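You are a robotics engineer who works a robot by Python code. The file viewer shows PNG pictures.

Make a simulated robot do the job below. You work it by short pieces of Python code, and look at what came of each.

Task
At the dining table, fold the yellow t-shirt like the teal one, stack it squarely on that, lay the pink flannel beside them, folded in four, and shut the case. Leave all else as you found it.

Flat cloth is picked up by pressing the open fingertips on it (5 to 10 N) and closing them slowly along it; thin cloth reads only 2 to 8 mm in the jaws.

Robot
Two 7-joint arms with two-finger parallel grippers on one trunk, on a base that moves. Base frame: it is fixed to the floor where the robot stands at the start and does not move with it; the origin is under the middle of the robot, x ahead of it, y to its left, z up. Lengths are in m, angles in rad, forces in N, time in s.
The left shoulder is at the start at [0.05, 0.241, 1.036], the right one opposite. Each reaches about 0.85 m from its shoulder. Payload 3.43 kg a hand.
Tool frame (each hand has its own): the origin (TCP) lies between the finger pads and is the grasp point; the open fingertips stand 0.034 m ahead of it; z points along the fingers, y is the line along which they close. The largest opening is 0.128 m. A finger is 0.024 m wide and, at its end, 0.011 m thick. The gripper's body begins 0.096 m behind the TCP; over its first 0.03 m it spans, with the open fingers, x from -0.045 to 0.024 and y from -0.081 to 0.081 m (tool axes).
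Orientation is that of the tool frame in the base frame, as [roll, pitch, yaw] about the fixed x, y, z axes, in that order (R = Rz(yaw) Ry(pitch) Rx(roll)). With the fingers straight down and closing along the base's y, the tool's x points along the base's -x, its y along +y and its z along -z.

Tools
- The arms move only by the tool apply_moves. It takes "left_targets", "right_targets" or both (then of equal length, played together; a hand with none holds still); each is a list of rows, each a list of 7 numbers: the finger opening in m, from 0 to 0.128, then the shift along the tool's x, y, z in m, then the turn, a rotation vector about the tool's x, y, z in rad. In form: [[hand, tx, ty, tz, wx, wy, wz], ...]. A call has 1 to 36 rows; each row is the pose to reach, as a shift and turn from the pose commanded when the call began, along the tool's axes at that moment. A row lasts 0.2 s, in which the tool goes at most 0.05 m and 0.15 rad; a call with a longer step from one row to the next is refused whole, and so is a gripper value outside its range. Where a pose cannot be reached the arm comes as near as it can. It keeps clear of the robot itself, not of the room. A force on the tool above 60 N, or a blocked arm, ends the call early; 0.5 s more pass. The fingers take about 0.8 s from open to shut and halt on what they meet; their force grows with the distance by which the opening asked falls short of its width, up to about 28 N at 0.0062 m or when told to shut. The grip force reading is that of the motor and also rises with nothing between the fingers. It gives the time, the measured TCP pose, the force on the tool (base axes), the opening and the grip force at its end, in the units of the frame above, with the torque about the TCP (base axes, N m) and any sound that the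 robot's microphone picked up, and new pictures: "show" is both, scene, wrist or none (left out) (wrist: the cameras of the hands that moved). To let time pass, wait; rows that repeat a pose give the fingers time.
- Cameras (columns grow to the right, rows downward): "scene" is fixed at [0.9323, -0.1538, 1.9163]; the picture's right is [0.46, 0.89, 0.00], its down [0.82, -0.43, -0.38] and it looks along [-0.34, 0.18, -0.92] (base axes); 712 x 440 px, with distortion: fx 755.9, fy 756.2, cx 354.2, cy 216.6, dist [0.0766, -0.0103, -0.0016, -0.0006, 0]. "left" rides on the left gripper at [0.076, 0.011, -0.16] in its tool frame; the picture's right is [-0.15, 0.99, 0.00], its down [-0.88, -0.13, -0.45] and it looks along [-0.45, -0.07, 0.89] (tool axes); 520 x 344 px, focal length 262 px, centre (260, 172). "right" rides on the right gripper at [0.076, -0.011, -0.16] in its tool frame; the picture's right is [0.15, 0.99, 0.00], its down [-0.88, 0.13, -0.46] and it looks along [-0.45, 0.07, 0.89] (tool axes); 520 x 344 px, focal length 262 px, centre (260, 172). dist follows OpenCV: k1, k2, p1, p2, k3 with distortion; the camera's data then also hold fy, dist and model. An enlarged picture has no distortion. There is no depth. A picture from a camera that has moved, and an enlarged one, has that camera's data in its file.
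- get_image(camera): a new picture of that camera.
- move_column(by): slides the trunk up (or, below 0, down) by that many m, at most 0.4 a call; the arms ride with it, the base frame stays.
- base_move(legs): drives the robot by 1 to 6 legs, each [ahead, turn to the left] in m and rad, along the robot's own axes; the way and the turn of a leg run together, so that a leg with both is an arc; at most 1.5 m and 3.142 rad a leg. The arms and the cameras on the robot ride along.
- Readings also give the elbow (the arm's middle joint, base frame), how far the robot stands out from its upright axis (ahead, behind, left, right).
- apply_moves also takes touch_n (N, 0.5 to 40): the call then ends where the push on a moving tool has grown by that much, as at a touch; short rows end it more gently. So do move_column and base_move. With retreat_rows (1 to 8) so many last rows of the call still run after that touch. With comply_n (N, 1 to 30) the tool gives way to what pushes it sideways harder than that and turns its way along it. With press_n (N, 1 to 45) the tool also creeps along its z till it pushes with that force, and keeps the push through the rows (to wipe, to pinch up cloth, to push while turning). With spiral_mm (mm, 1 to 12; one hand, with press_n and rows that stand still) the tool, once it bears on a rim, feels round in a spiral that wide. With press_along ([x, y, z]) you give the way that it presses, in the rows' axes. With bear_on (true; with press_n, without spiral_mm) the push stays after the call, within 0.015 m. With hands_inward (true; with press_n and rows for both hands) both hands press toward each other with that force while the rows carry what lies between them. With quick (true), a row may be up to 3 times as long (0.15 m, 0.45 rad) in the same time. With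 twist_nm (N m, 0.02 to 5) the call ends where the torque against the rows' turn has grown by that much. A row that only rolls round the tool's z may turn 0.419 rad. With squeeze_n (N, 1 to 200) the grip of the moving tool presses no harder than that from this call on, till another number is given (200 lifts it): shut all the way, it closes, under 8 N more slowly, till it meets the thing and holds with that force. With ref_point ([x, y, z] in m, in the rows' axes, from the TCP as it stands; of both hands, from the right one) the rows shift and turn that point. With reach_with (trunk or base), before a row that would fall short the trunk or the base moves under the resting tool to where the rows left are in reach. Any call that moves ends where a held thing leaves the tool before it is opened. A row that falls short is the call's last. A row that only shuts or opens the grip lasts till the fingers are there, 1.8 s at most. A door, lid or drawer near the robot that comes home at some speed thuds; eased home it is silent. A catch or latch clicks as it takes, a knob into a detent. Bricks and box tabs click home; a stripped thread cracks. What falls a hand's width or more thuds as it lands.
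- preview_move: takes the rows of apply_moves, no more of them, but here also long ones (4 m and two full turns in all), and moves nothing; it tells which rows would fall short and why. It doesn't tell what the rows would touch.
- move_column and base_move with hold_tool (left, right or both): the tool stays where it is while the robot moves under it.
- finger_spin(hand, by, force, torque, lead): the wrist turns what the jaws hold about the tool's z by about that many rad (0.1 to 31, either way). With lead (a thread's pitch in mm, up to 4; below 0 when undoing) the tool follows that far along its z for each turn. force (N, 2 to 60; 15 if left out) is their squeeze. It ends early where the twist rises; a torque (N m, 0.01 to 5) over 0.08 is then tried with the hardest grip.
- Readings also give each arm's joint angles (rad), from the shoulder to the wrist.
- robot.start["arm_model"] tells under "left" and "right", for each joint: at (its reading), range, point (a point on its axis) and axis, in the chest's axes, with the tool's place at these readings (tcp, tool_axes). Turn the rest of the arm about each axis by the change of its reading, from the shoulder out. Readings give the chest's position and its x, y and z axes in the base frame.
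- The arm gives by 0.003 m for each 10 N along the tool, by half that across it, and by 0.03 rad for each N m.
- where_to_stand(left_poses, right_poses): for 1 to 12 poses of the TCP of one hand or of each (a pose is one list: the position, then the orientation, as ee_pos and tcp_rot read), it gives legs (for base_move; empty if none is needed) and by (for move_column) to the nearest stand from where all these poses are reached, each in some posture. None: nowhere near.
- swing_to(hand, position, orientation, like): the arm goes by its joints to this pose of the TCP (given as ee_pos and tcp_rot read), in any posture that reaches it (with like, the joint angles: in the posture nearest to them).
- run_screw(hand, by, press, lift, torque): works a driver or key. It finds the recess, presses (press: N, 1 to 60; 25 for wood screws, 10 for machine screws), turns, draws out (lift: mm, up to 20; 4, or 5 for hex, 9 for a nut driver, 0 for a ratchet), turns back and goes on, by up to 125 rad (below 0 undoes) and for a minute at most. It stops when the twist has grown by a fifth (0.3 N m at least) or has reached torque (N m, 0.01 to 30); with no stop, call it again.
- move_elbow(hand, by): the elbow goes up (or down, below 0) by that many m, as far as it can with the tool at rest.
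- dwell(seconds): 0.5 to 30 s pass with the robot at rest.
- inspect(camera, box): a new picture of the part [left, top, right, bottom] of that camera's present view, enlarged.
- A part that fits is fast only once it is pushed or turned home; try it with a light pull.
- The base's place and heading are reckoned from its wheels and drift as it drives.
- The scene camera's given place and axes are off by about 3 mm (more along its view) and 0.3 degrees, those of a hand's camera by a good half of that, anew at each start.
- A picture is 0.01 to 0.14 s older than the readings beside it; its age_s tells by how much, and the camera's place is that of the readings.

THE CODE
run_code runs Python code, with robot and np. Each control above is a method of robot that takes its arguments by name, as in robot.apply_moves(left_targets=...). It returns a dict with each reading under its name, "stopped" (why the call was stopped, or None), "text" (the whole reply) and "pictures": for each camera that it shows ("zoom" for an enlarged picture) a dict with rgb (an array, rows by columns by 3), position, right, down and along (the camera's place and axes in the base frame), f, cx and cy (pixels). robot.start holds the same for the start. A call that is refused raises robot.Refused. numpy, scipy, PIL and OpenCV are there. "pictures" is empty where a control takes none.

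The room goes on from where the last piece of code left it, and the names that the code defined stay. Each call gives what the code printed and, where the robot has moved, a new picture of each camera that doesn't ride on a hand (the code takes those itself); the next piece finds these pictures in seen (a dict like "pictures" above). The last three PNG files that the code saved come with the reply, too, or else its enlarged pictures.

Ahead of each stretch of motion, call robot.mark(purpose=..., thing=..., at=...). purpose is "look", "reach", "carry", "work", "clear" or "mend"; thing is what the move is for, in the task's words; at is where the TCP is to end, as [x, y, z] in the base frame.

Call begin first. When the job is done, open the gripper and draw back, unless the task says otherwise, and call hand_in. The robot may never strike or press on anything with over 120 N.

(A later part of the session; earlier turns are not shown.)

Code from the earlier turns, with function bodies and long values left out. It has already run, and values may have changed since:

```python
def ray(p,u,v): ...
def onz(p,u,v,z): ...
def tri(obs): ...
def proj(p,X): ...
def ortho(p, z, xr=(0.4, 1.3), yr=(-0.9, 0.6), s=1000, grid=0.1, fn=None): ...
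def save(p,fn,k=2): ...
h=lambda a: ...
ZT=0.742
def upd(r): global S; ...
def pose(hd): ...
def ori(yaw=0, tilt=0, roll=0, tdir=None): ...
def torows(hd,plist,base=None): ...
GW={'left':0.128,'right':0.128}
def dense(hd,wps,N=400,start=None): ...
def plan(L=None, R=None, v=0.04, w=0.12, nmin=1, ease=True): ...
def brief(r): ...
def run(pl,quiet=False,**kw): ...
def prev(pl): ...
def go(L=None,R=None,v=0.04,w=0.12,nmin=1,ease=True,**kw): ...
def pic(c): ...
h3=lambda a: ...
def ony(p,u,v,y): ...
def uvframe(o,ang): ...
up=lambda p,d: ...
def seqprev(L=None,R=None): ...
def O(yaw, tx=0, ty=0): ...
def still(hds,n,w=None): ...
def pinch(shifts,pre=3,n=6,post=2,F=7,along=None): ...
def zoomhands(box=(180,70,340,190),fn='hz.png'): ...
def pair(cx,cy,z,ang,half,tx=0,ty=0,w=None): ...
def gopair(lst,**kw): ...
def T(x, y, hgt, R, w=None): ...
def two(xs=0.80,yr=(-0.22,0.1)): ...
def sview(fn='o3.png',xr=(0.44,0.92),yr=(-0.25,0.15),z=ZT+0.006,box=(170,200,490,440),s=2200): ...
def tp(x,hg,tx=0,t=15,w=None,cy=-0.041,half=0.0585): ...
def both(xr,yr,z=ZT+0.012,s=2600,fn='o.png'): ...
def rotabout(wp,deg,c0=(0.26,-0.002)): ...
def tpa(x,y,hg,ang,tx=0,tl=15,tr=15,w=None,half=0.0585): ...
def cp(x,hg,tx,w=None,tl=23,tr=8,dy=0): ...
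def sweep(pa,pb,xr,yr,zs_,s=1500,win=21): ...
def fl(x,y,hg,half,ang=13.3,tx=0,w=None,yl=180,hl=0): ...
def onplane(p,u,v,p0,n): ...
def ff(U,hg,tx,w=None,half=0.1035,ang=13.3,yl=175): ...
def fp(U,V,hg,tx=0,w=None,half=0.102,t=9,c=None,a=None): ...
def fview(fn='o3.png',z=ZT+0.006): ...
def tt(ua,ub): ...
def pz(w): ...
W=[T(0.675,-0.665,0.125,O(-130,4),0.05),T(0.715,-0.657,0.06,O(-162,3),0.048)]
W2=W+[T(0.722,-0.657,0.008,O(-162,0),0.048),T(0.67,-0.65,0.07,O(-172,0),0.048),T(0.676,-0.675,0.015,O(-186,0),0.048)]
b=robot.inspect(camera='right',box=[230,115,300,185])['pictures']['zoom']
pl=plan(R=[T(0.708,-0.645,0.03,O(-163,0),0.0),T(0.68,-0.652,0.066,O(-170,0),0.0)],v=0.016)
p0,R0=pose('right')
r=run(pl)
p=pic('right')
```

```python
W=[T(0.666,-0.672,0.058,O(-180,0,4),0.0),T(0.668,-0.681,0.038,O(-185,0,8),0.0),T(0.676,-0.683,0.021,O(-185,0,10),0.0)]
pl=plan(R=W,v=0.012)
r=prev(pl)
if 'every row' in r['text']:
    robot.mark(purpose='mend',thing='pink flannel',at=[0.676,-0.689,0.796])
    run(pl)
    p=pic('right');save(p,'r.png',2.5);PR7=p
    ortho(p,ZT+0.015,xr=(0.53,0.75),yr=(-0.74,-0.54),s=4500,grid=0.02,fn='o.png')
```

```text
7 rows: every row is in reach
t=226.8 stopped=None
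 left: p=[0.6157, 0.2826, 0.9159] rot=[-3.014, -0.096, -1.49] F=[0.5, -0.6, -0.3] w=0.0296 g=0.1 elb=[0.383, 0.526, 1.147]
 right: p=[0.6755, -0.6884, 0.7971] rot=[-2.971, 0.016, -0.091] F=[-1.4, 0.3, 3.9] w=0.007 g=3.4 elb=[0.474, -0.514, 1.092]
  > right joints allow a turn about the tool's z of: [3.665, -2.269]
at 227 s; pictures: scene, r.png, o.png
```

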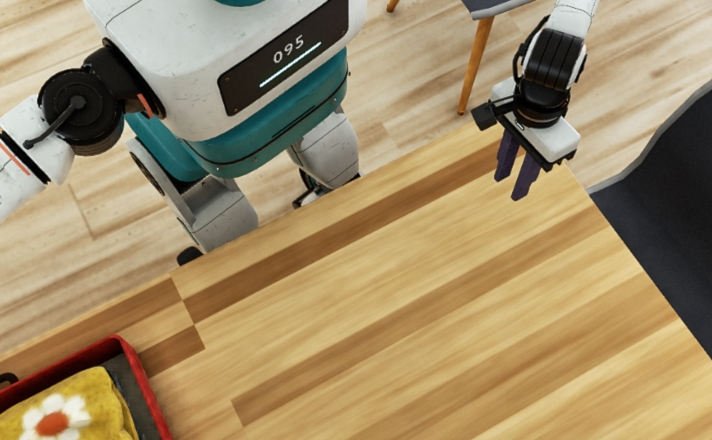

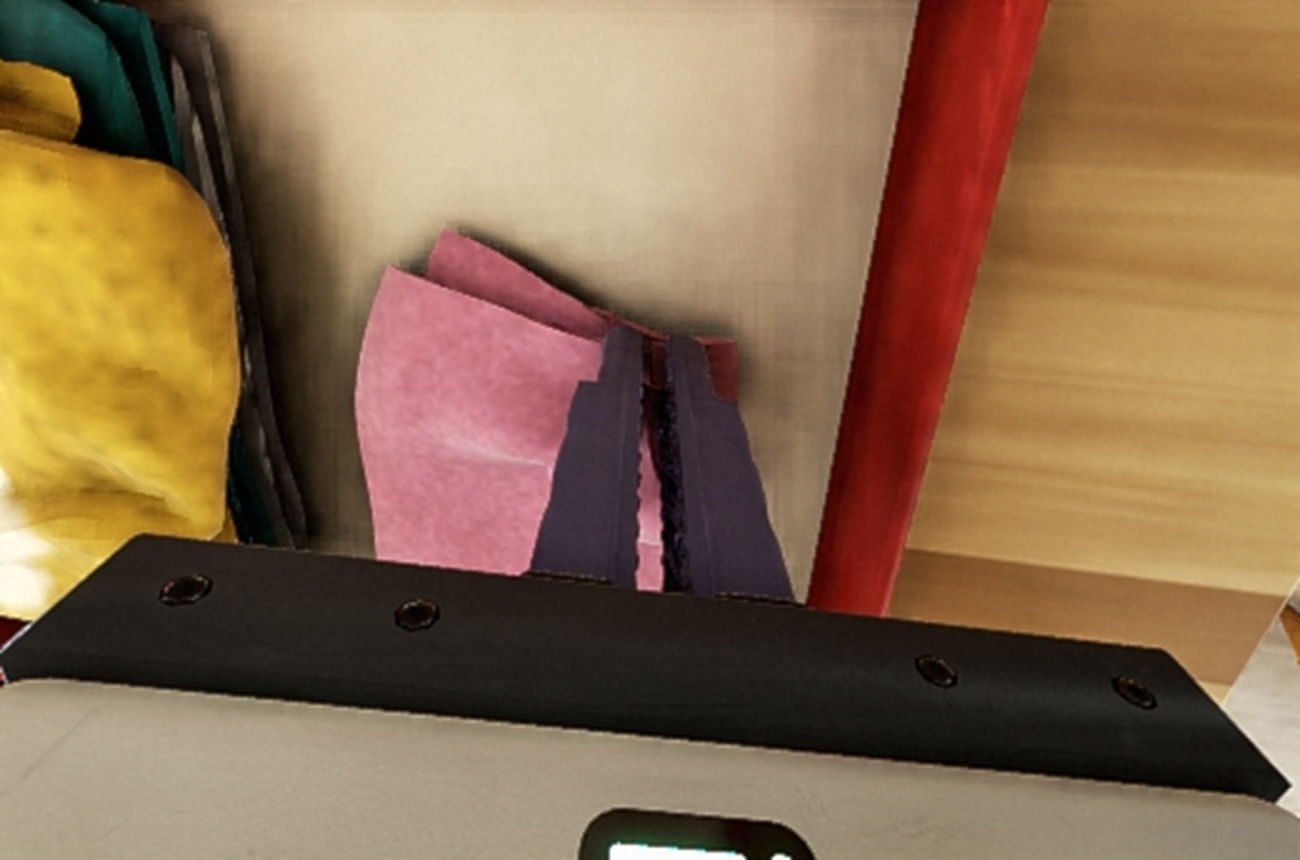

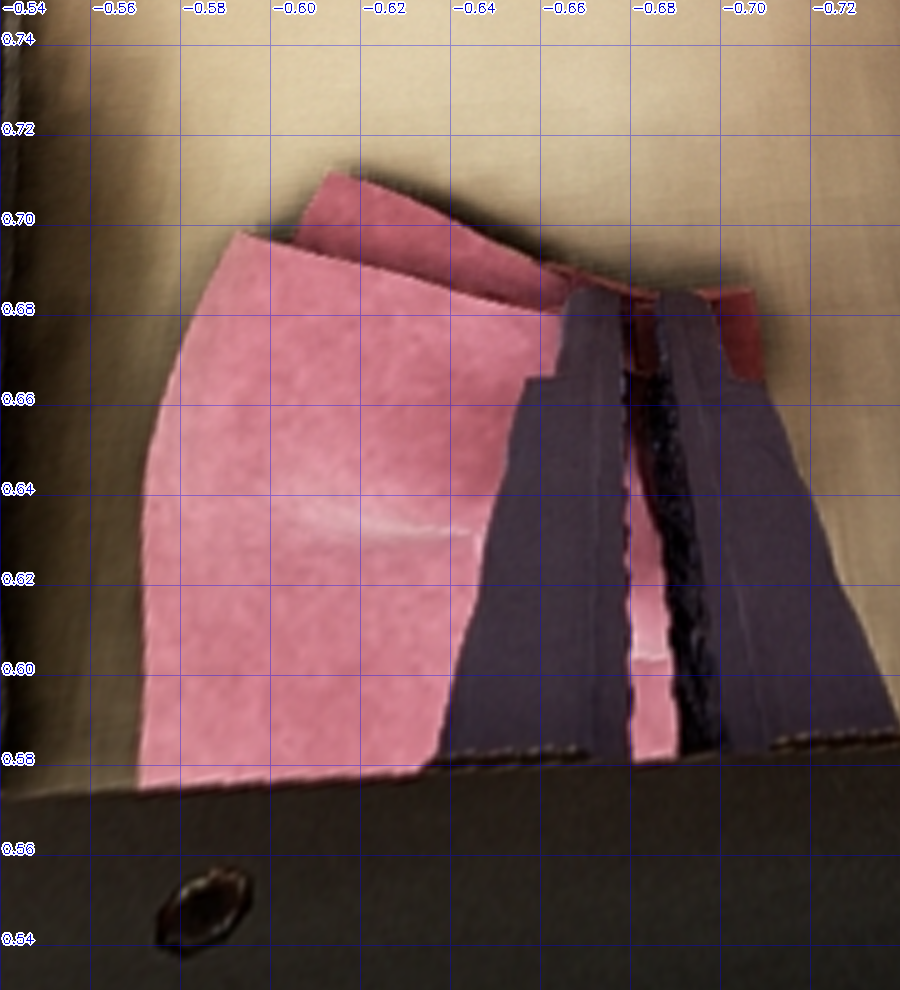

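```python
W=[T(0.677,-0.686,0.024,O(-185,0,6),0.03),T(0.677,-0.693,0.04,O(-185,0,0),0.032),T(0.675,-0.692,0.085,O(-183,3,-2),0.04),T(0.66,-0.65,0.17,O(-180,8,-2),0.075)]
pl=plan(R=W,v=0.022)
pl['right']=[(pl['right'][0][0],pl['right'][0][1],0.028)]*2+[(a,b,max(c,0.028)) for a,b,c in pl['right']]
r=prev(pl)
if 'every row' in r['text']:
    robot.mark(purpose='clear',thing='pink flannel',at=[0.655,-0.649,0.946])
    run(pl)
    p=pic('right');save(p,'r.png',2.5);PR8=p
    ortho(p,ZT+0.018,xr=(0.53,0.75),yr=(-0.74,-0.54),s=4500,grid=0.02,fn='o.png')
```

```text
12 rows: every row is in reach
t=230.0 stopped=None
 left: p=[0.6156, 0.2825, 0.916] rot=[-3.014, -0.096, -1.49] F=[0.0, -0.5, -0.6] w=0.0296 g=0.0 elb=[0.383, 0.526, 1.147]
 right: p=[0.655, -0.6498, 0.9455] rot=[3.11, -0.14, 0.009] F=[-0.6, -1.3, 0.7] w=0.076 g=0.1 elb=[0.347, -0.533, 1.13]
  > right joints allow a turn about the tool's z of: [3.316, -2.618]
at 230 s; pictures: scene, r.png, o.png
```

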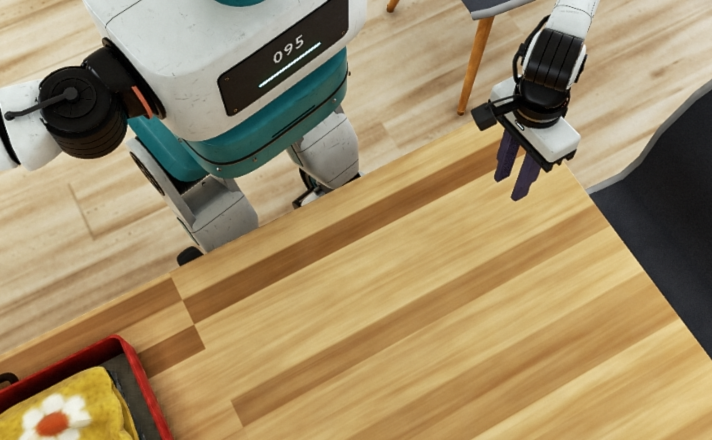

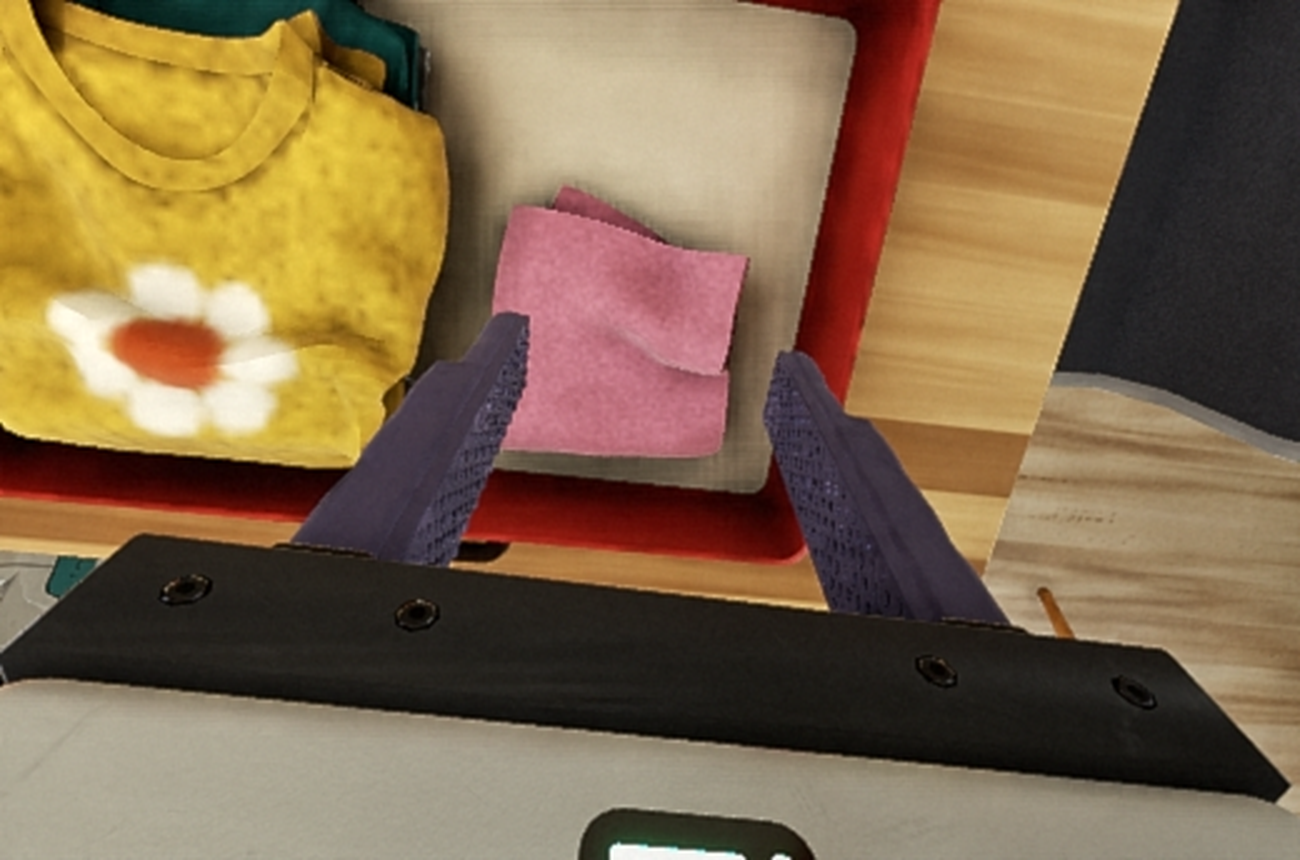

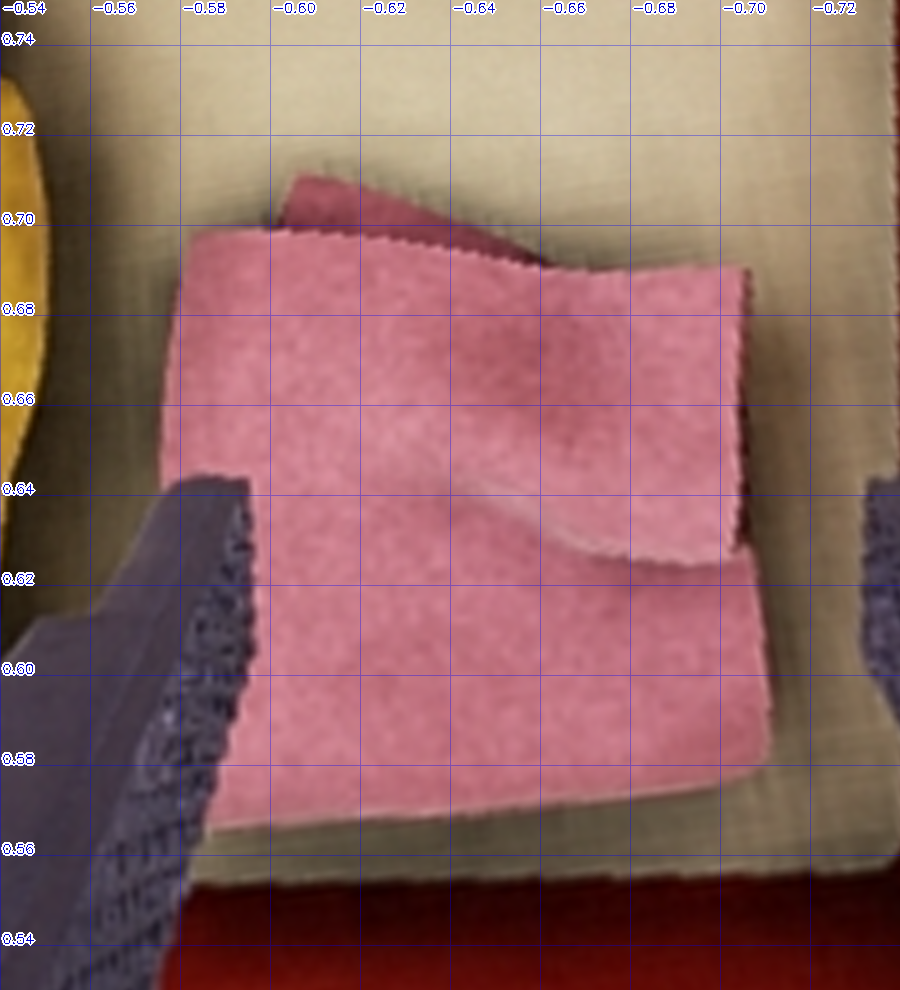

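```python
Z8=robot.inspect(camera='right',box=[185,65,325,195])['pictures']['zoom'];save(Z8,'a.png',2.5)
ortho(PR8,0.81,xr=(0.5,0.82),yr=(-0.78,-0.35),s=2400,grid=0.02,fn='o.png')
print(PR8['position'])
```

```text
[ 0.7077 -0.6326  1.1129]
at 230 s; pictures: a.png, o.png
```

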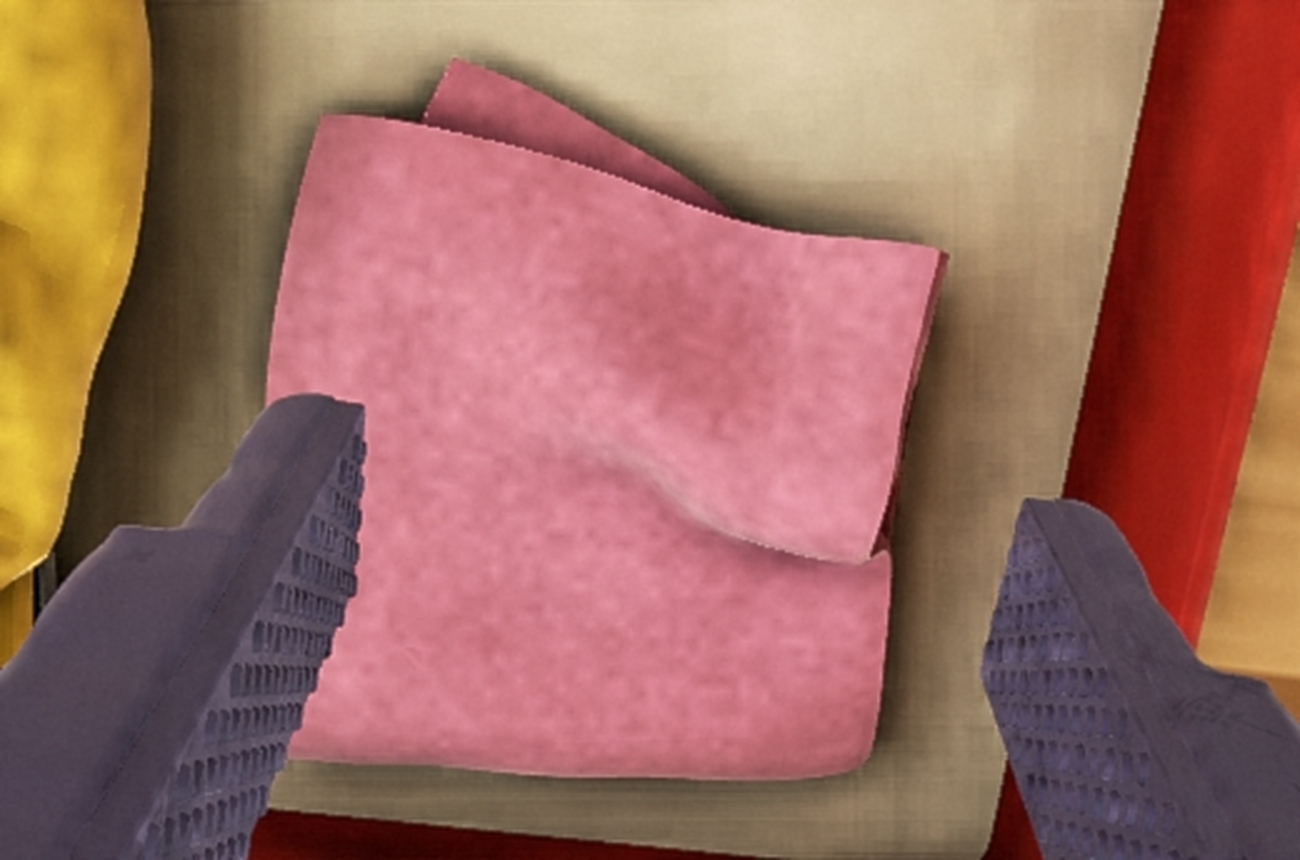

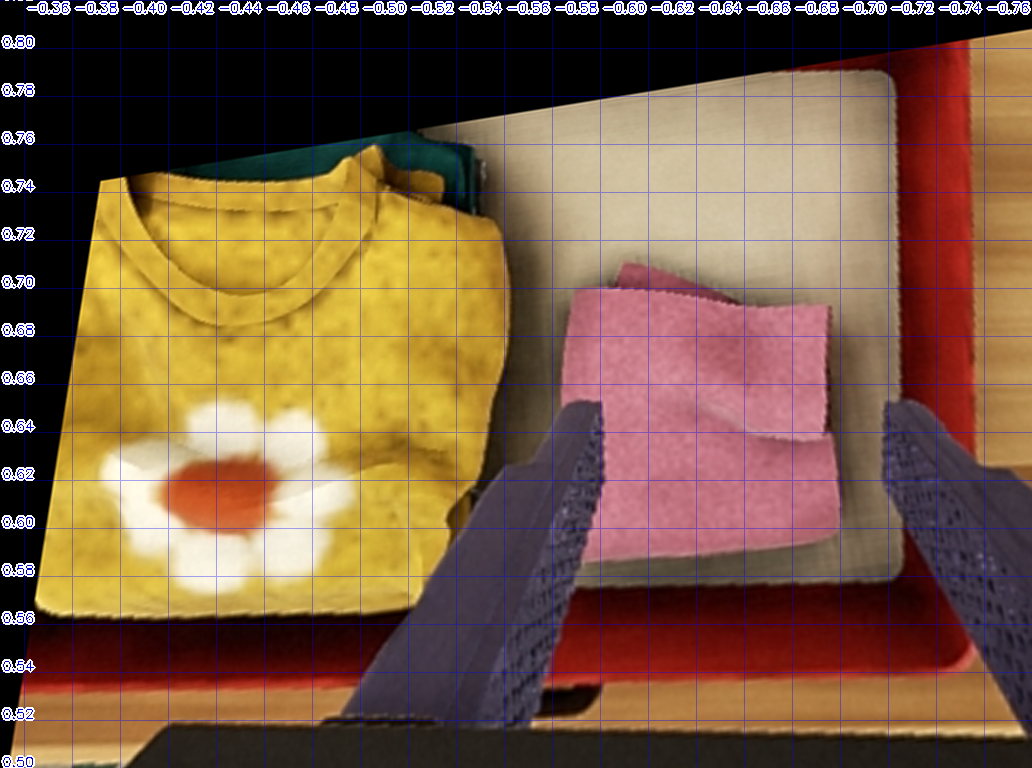

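```python
W=[T(0.648,-0.675,0.12,O(-130,3),0.062),T(0.642,-0.689,0.065,O(-92,0),0.057)]
pl=plan(R=W,v=0.03)
r=prev(pl)
r2=prev(plan(R=W+[T(0.642,-0.689,0.015,O(-92,0),0.057)],v=0.03))
if 'every row' in r['text']:
    robot.mark(purpose='mend',thing='pink flannel',at=[0.642,-0.689,0.792])
    run(pl)
    p=pic('right');save(p,'r.png',2.5);PR9=p
    ortho(p,ZT+0.018,xr=(0.53,0.75),yr=(-0.74,-0.54),s=4500,grid=0.02,fn='o.png')
    print(p['position'])
```

```text
14 rows: every row is in reach
16 rows: every row is in reach
t=233.2 stopped=None
 left: p=[0.6157, 0.2825, 0.916] rot=[-3.013, -0.096, -1.491] F=[-1.6, 0.5, -0.2] w=0.0296 g=0.1 elb=[0.383, 0.526, 1.147]
 right: p=[0.642, -0.6885, 0.8402] rot=[3.14, -0.003, 1.532] F=[1.2, -0.5, 3.2] w=0.0576 g=0.0 elb=[0.388, -0.533, 1.118]
  > right joints allow a turn about the tool's z of: [4.887, -0.873]
[ 0.6334 -0.6121  0.9993]
at 233 s; pictures: scene, r.png, o.png
```

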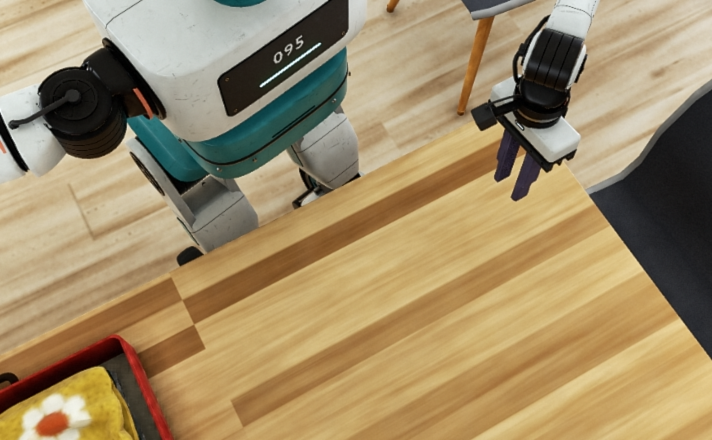

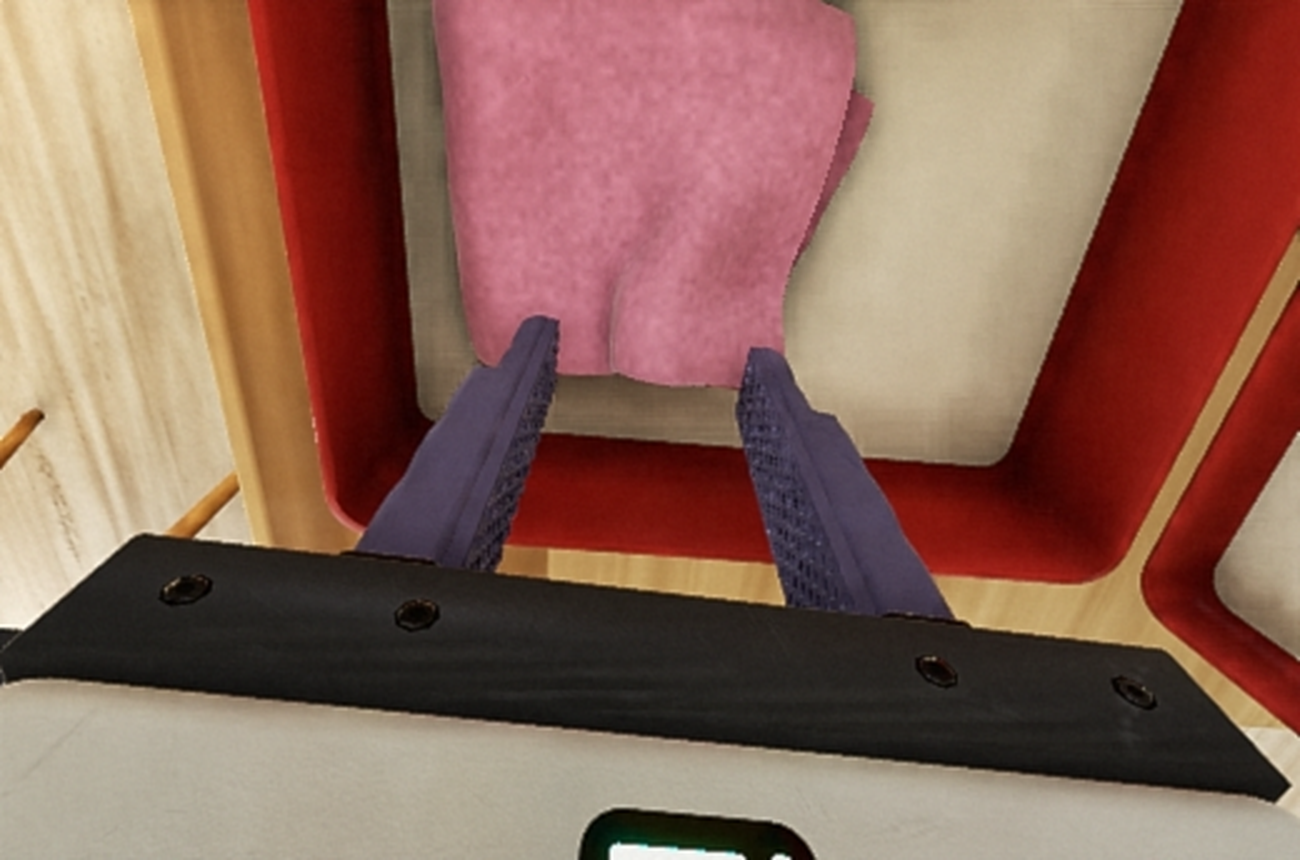

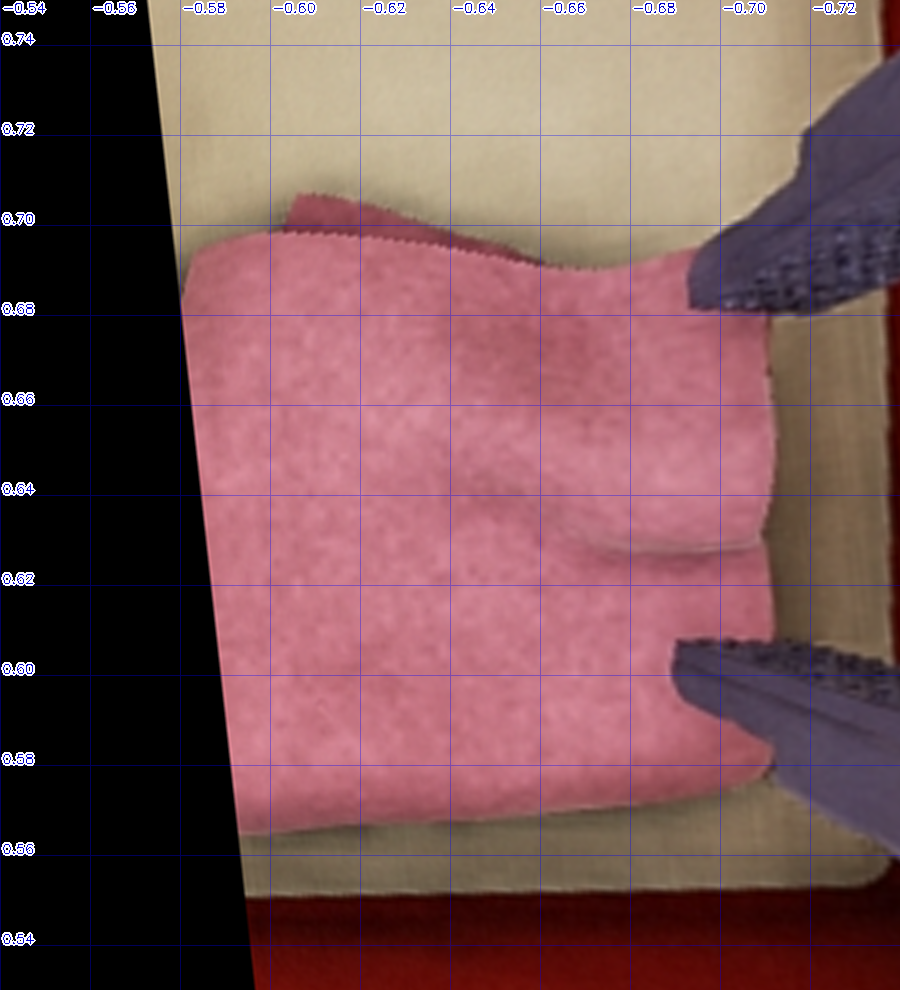

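```python
r=go(R=[T(0.642,-0.689,0.04,O(-92,0),GW['right']),T(0.642,-0.689,0.018,O(-92,0),GW['right'])],v=0.018,nmin=4)
p=pic('right');save(p,'a.png',2)
if not r['stopped']:
    p0,R0=pose('right');w0=GW['right'];d=R0.inv().apply([-0.006,0,0]);n=5
    rows=[[w0,0,0,0,0,0,0]]*3+[[float(w0+0.029*i/n)]+list(map(float,d*i/n))+[0,0,0] for i in range(1,n+1)]
    rows+=[rows[-1]]
    r=upd(robot.apply_moves(right_targets=rows,press_n=5));GW['right']=w0+0.029;brief(r)
    p=pic('right');save(p,'r.png',2.5)
    ortho(p,ZT+0.018,xr=(0.53,0.75),yr=(-0.74,-0.54),s=4500,grid=0.02,fn='o.png')
```

```text
t=234.9 stopped=None
 left: p=[0.6155, 0.2827, 0.9159] rot=[-3.014, -0.096, -1.49] F=[-1.0, -0.5, 0.7] w=0.0296 g=0.0 elb=[0.383, 0.526, 1.147]
 right: p=[0.6418, -0.6889, 0.7951] rot=[-3.138, 0.002, 1.534] F=[0.1, -2.2, 5.7] w=0.0568 g=0.0 elb=[0.401, -0.532, 1.115]
  > right joints allow a turn about the tool's z of: [5.061, -0.873]
t=236.9 stopped=None
 left: p=[0.6156, 0.2826, 0.9159] rot=[-3.014, -0.096, -1.49] F=[-1.0, -0.5, 0.6] w=0.0296 g=0.0 elb=[0.383, 0.526, 1.147]
 right: p=[0.6364, -0.6888, 0.7948] rot=[-3.142, 0.002, 1.534] F=[1.4, -1.3, 3.6] w=0.0862 g=0.1 elb=[0.394, -0.532, 1.117]
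  > right joints allow a turn about the tool's z of: [5.061, -0.873]
at 237 s; pictures: scene, a.png, r.png, o.png
```

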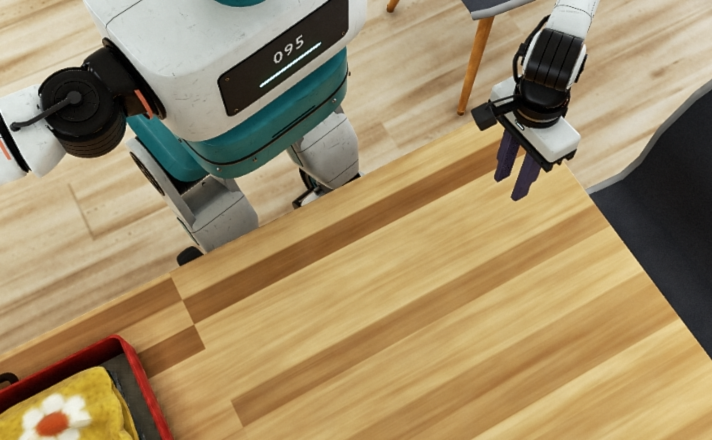

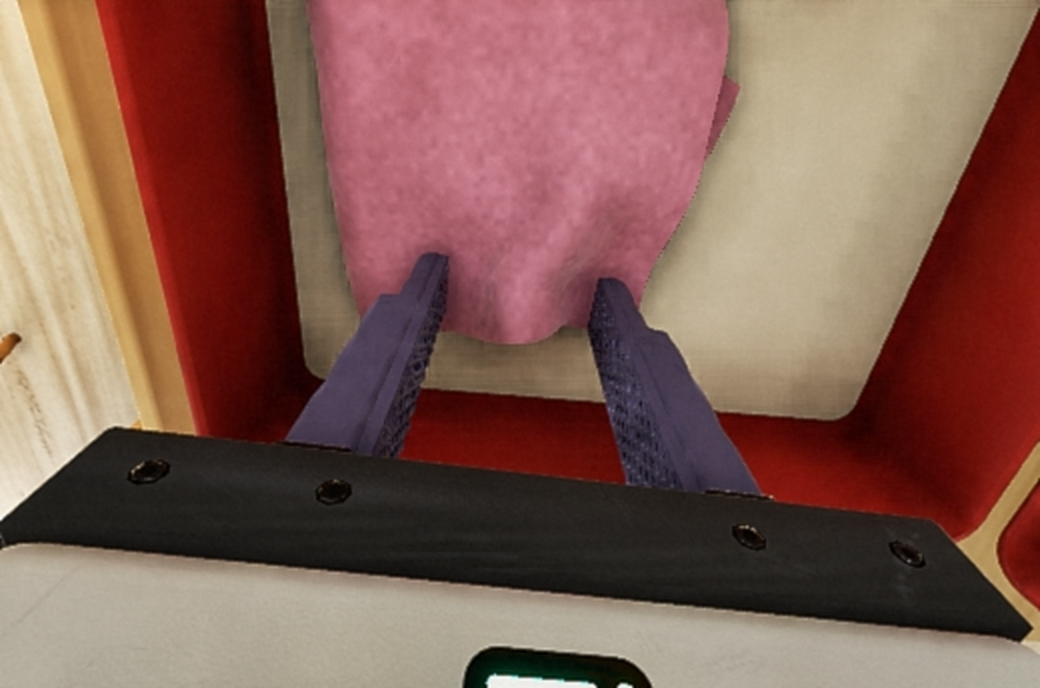

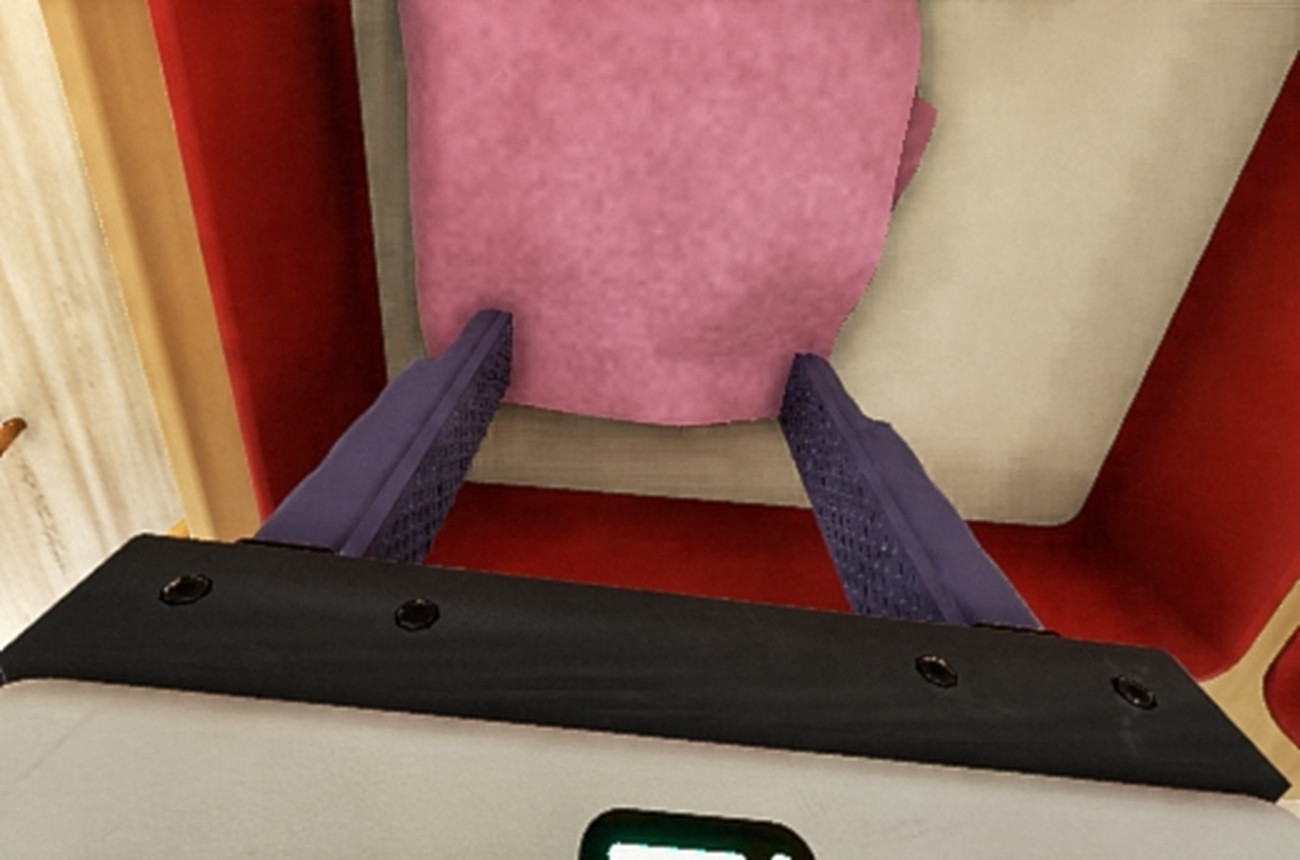

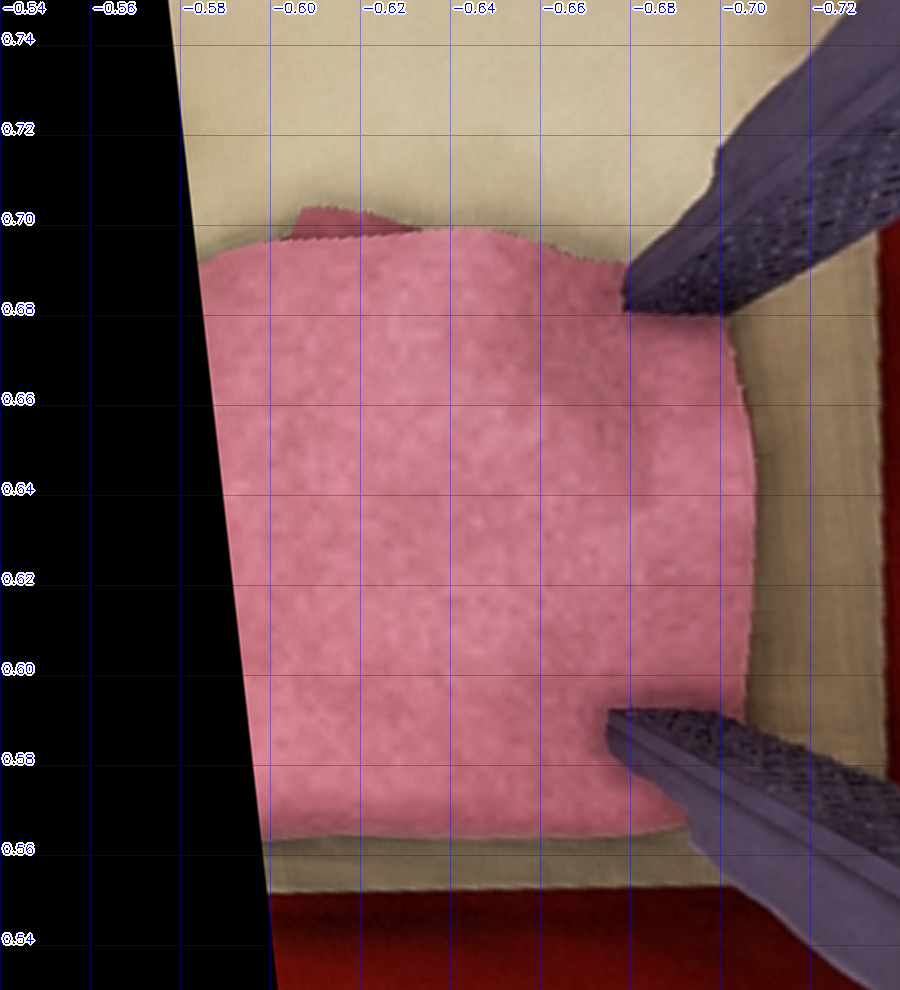

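```python
w=GW['right']
W=[T(0.638,-0.689,0.05,O(-92,0),w),T(0.645,-0.68,0.11,O(-95,4),w),T(0.66,-0.63,0.19,O(-105,14),w)]
pl=plan(R=W,v=0.03)
r=prev(pl)
if 'every row' in r['text']:
    robot.mark(purpose='clear',thing='pink flannel',at=[0.652,-0.63,0.965])
    run(pl)
    p=pic('right');save(p,'r.png',2.5);PR10=p
    ortho(p,ZT+0.022,xr=(0.53,0.75),yr=(-0.74,-0.54),s=4500,grid=0.02,fn='o.png')
    print(p['position'])
```

```text
8 rows: every row is in reach
t=239.0 stopped=None
 left: p=[0.6157, 0.2825, 0.9159] rot=[-3.014, -0.096, -1.49] F=[0.2, 0.0, 0.9] w=0.0296 g=0.0 elb=[0.383, 0.526, 1.149]
 right: p=[0.6513, -0.6304, 0.9638] rot=[2.908, -0.061, 1.314] F=[-0.5, -2.1, 1.3] w=0.0864 g=0.0 elb=[0.318, -0.529, 1.135]
  > right joints allow a turn about the tool's z of: [4.538, -1.396]
[ 0.6217 -0.5536  1.1201]
at 239 s; pictures: scene, r.png, o.png
```

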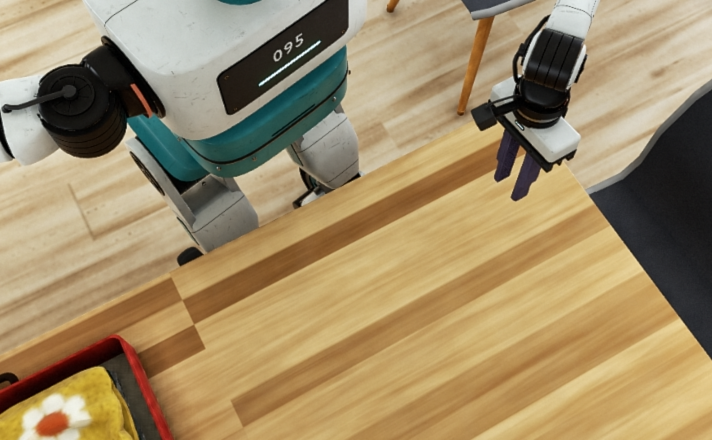

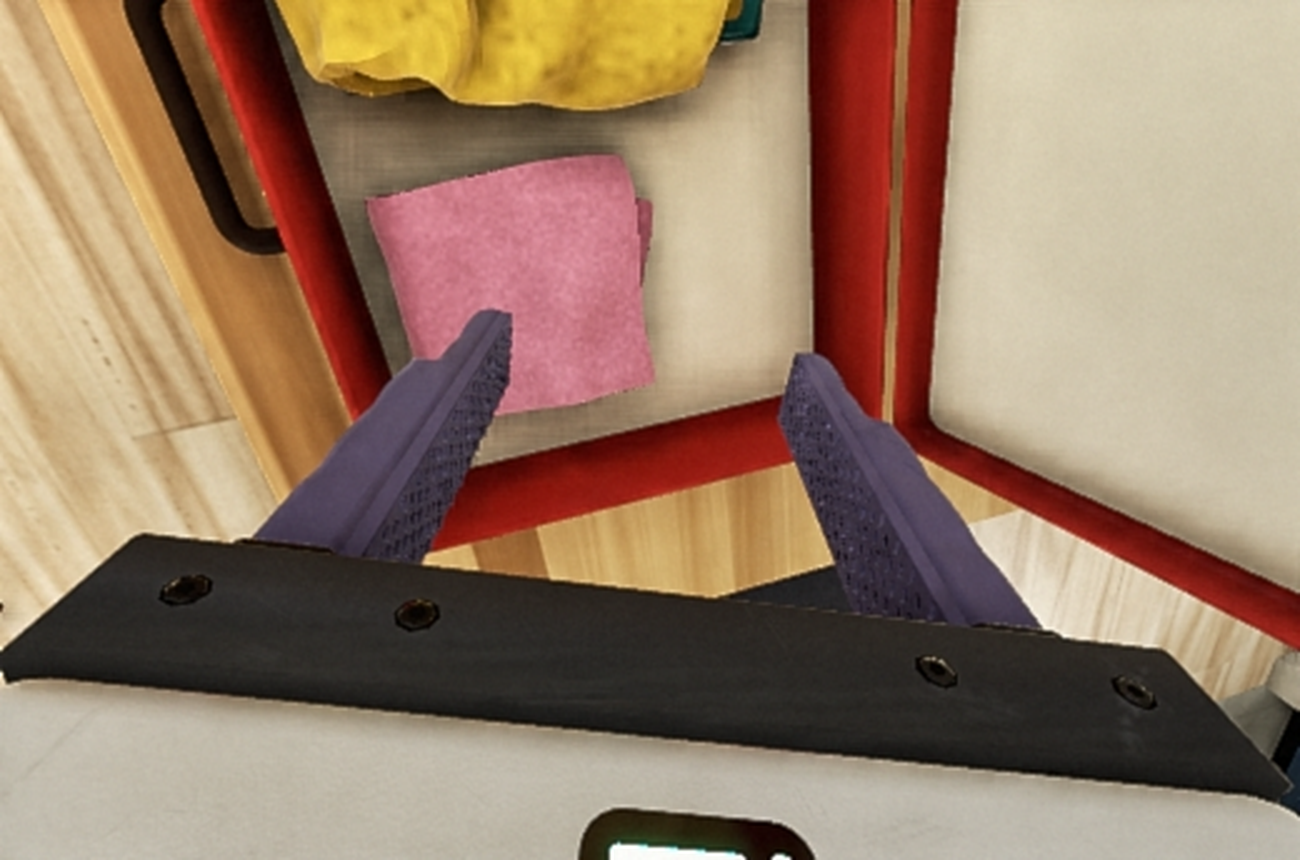

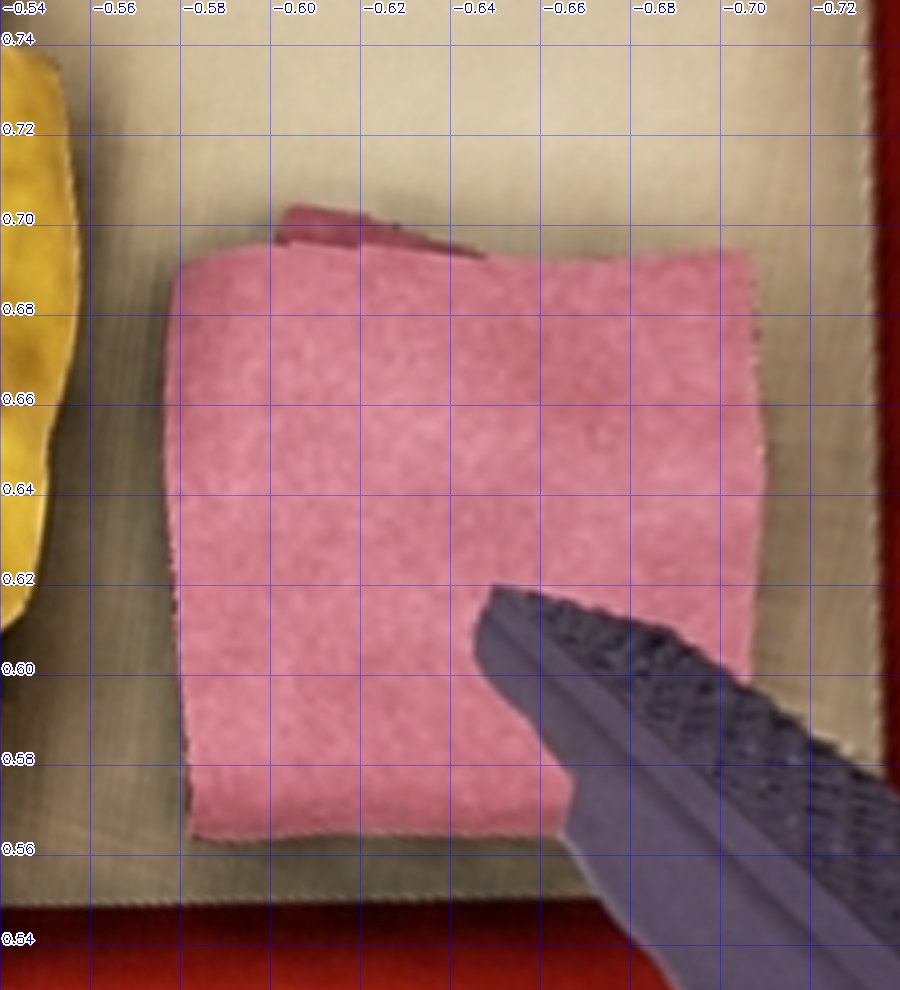

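```python
HG=np.array([0.81,-0.54,0.815])
def er(a): a=np.radians(a);return np.array([-np.cos(a),0,np.sin(a)])
def en(a): a=np.radians(a);return np.array([np.sin(a),0,np.cos(a)])
w=GW['right']
W=[(np.array([0.70,-0.575,1.07]),O(-95,32),w),(np.array([0.775,-0.54,1.135]),O(-90,45),0.075)]
r=prev(plan(R=W,v=0.04))
for t0,t1 in [(35,60),(45,65),(40,75)]:
    A=[(HG+0.295*er(a)+0.012*en(a),O(-90,t0+(t1-t0)*(102-a)/102),0.07) for a in (102,85,70,55,40,25,10,0)]
    print(t0,t1);r=prev(plan(R=W+A,v=0.04))
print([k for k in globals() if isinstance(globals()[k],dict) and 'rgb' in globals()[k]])
```

```text
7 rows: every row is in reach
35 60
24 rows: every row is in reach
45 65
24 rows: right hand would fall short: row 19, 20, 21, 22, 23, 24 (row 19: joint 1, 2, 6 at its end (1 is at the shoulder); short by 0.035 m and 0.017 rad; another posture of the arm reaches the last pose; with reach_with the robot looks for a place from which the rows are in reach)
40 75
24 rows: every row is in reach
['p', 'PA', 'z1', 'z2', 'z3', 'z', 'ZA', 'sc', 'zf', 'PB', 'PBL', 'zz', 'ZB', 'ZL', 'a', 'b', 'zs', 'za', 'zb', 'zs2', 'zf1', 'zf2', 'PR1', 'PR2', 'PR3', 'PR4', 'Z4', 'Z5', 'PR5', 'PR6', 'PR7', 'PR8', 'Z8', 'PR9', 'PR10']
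at 239 s; pictures: scene
```

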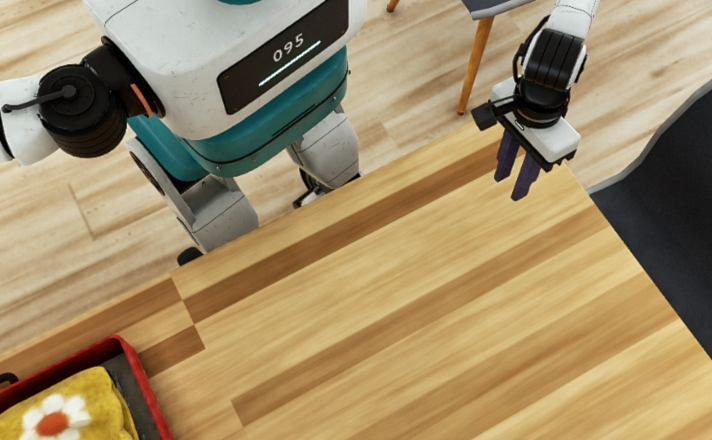

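```python
W=[(np.array([0.70,-0.575,1.07]),O(-95,30),w),(np.array([0.775,-0.54,1.135]),O(-90,42),0.075)]
pl=plan(R=W,v=0.04);r=prev(pl)
if 'every row' in r['text']:
    robot.mark(purpose='reach',thing='lid of the case',at=[0.875,-0.54,1.10])
    run(pl)
    p=pic('right');save(p,'r.png',2.5);PR11=p
    print(p['position'],p['along'])
```

```text
7 rows: every row is in reach
t=240.9 stopped=None
 left: p=[0.6157, 0.2824, 0.916] rot=[-3.014, -0.096, -1.49] F=[0.3, 0.4, 1.0] w=0.0296 g=0.0 elb=[0.383, 0.526, 1.147]
 right: p=[0.776, -0.5396, 1.1357] rot=[2.41, 0.0, 1.573] F=[-0.4, -2.0, -0.7] w=0.0752 g=0.1 elb=[0.382, -0.533, 1.126]
  > right joints allow a turn about the tool's z of: [4.538, -1.396]
[ 0.6608 -0.4634  1.2461] [ 0.6451 -0.4508 -0.617 ]
at 241 s; pictures: scene, r.png
```

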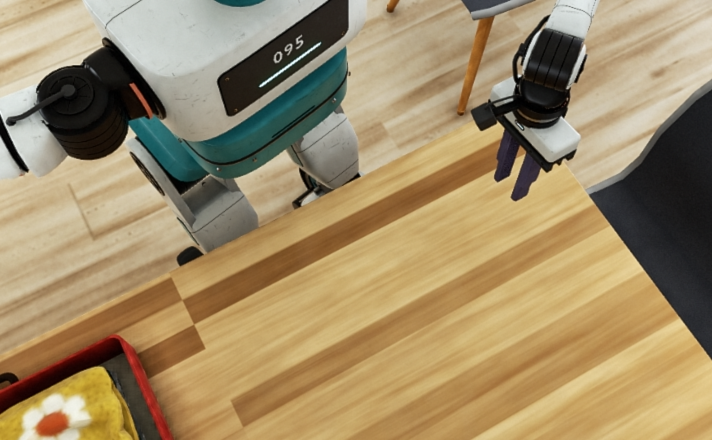

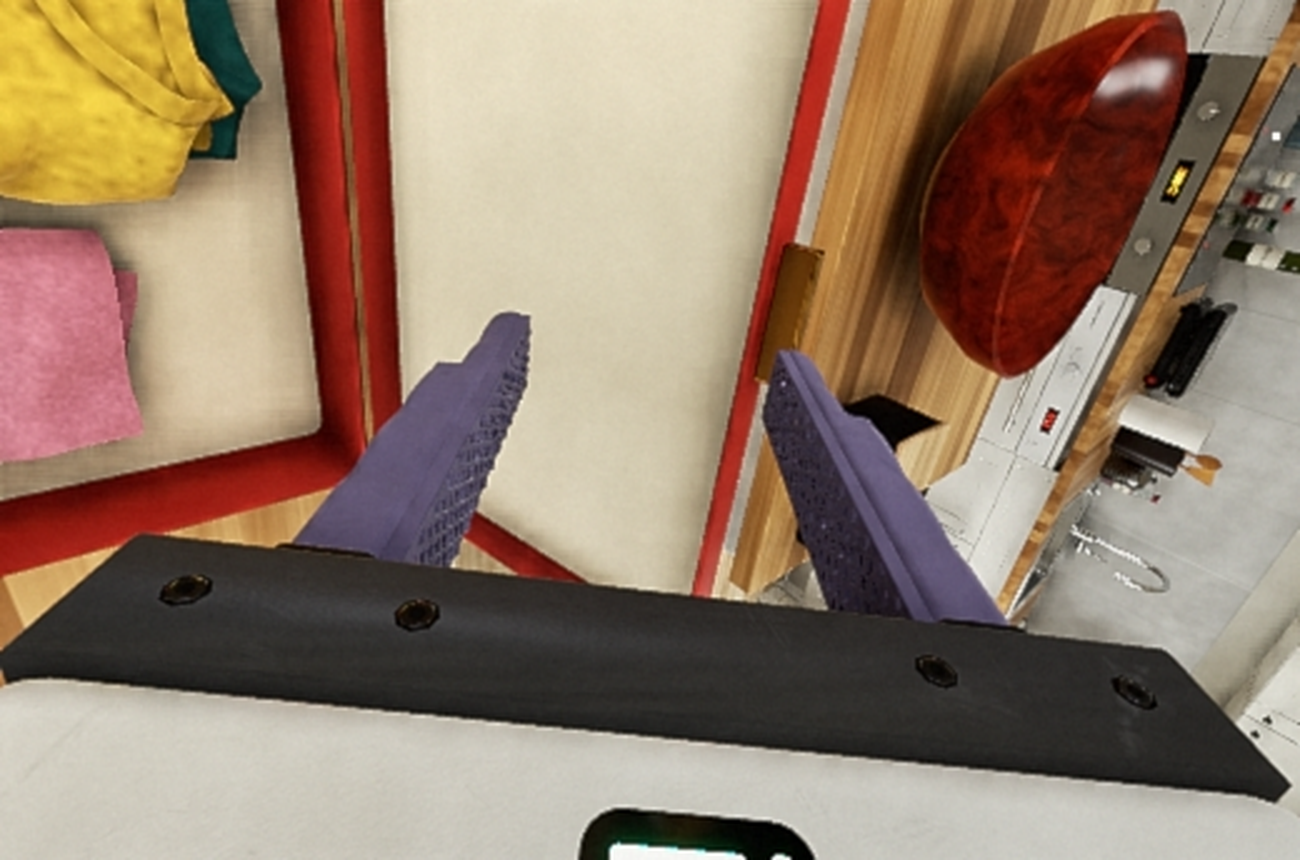

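```python
Z11=robot.inspect(camera='right',box=[280,85,360,165])['pictures']['zoom'];save(Z11,'a.png',2.5)
# which stored pictures show the tab?
for k in [k for k in globals() if isinstance(globals()[k],dict) and 'rgb' in globals()[k]]:
    q=globals()[k];u,v=proj(q,[0.875,-0.54,1.095]);H,Wd=q['rgb'].shape[:2]
    if 0<u<Wd and 0<v<H: print(k,np.round(q['position'],3),float(u),float(v))
for k,q in robot.start['pictures'].items():
    u,v=proj(q,[0.875,-0.54,1.095]);print('start',k,np.round(q['position'],3),float(u),float(v))
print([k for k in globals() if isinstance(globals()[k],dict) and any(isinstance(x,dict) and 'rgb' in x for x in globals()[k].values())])
q=pic('left');print(proj(q,[0.875,-0.54,1.095]))
```

```text
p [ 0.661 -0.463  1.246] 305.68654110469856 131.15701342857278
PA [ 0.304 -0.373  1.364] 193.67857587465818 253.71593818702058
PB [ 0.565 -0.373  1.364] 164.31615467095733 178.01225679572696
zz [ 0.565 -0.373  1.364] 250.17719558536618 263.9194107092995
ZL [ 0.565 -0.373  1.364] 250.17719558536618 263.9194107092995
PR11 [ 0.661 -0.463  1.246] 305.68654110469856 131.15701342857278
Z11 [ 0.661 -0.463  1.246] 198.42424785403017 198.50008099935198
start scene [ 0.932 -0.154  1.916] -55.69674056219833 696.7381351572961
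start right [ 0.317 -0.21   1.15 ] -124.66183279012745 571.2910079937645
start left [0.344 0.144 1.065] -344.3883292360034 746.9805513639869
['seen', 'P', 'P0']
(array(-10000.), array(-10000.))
at 241 s; pictures: a.png
```

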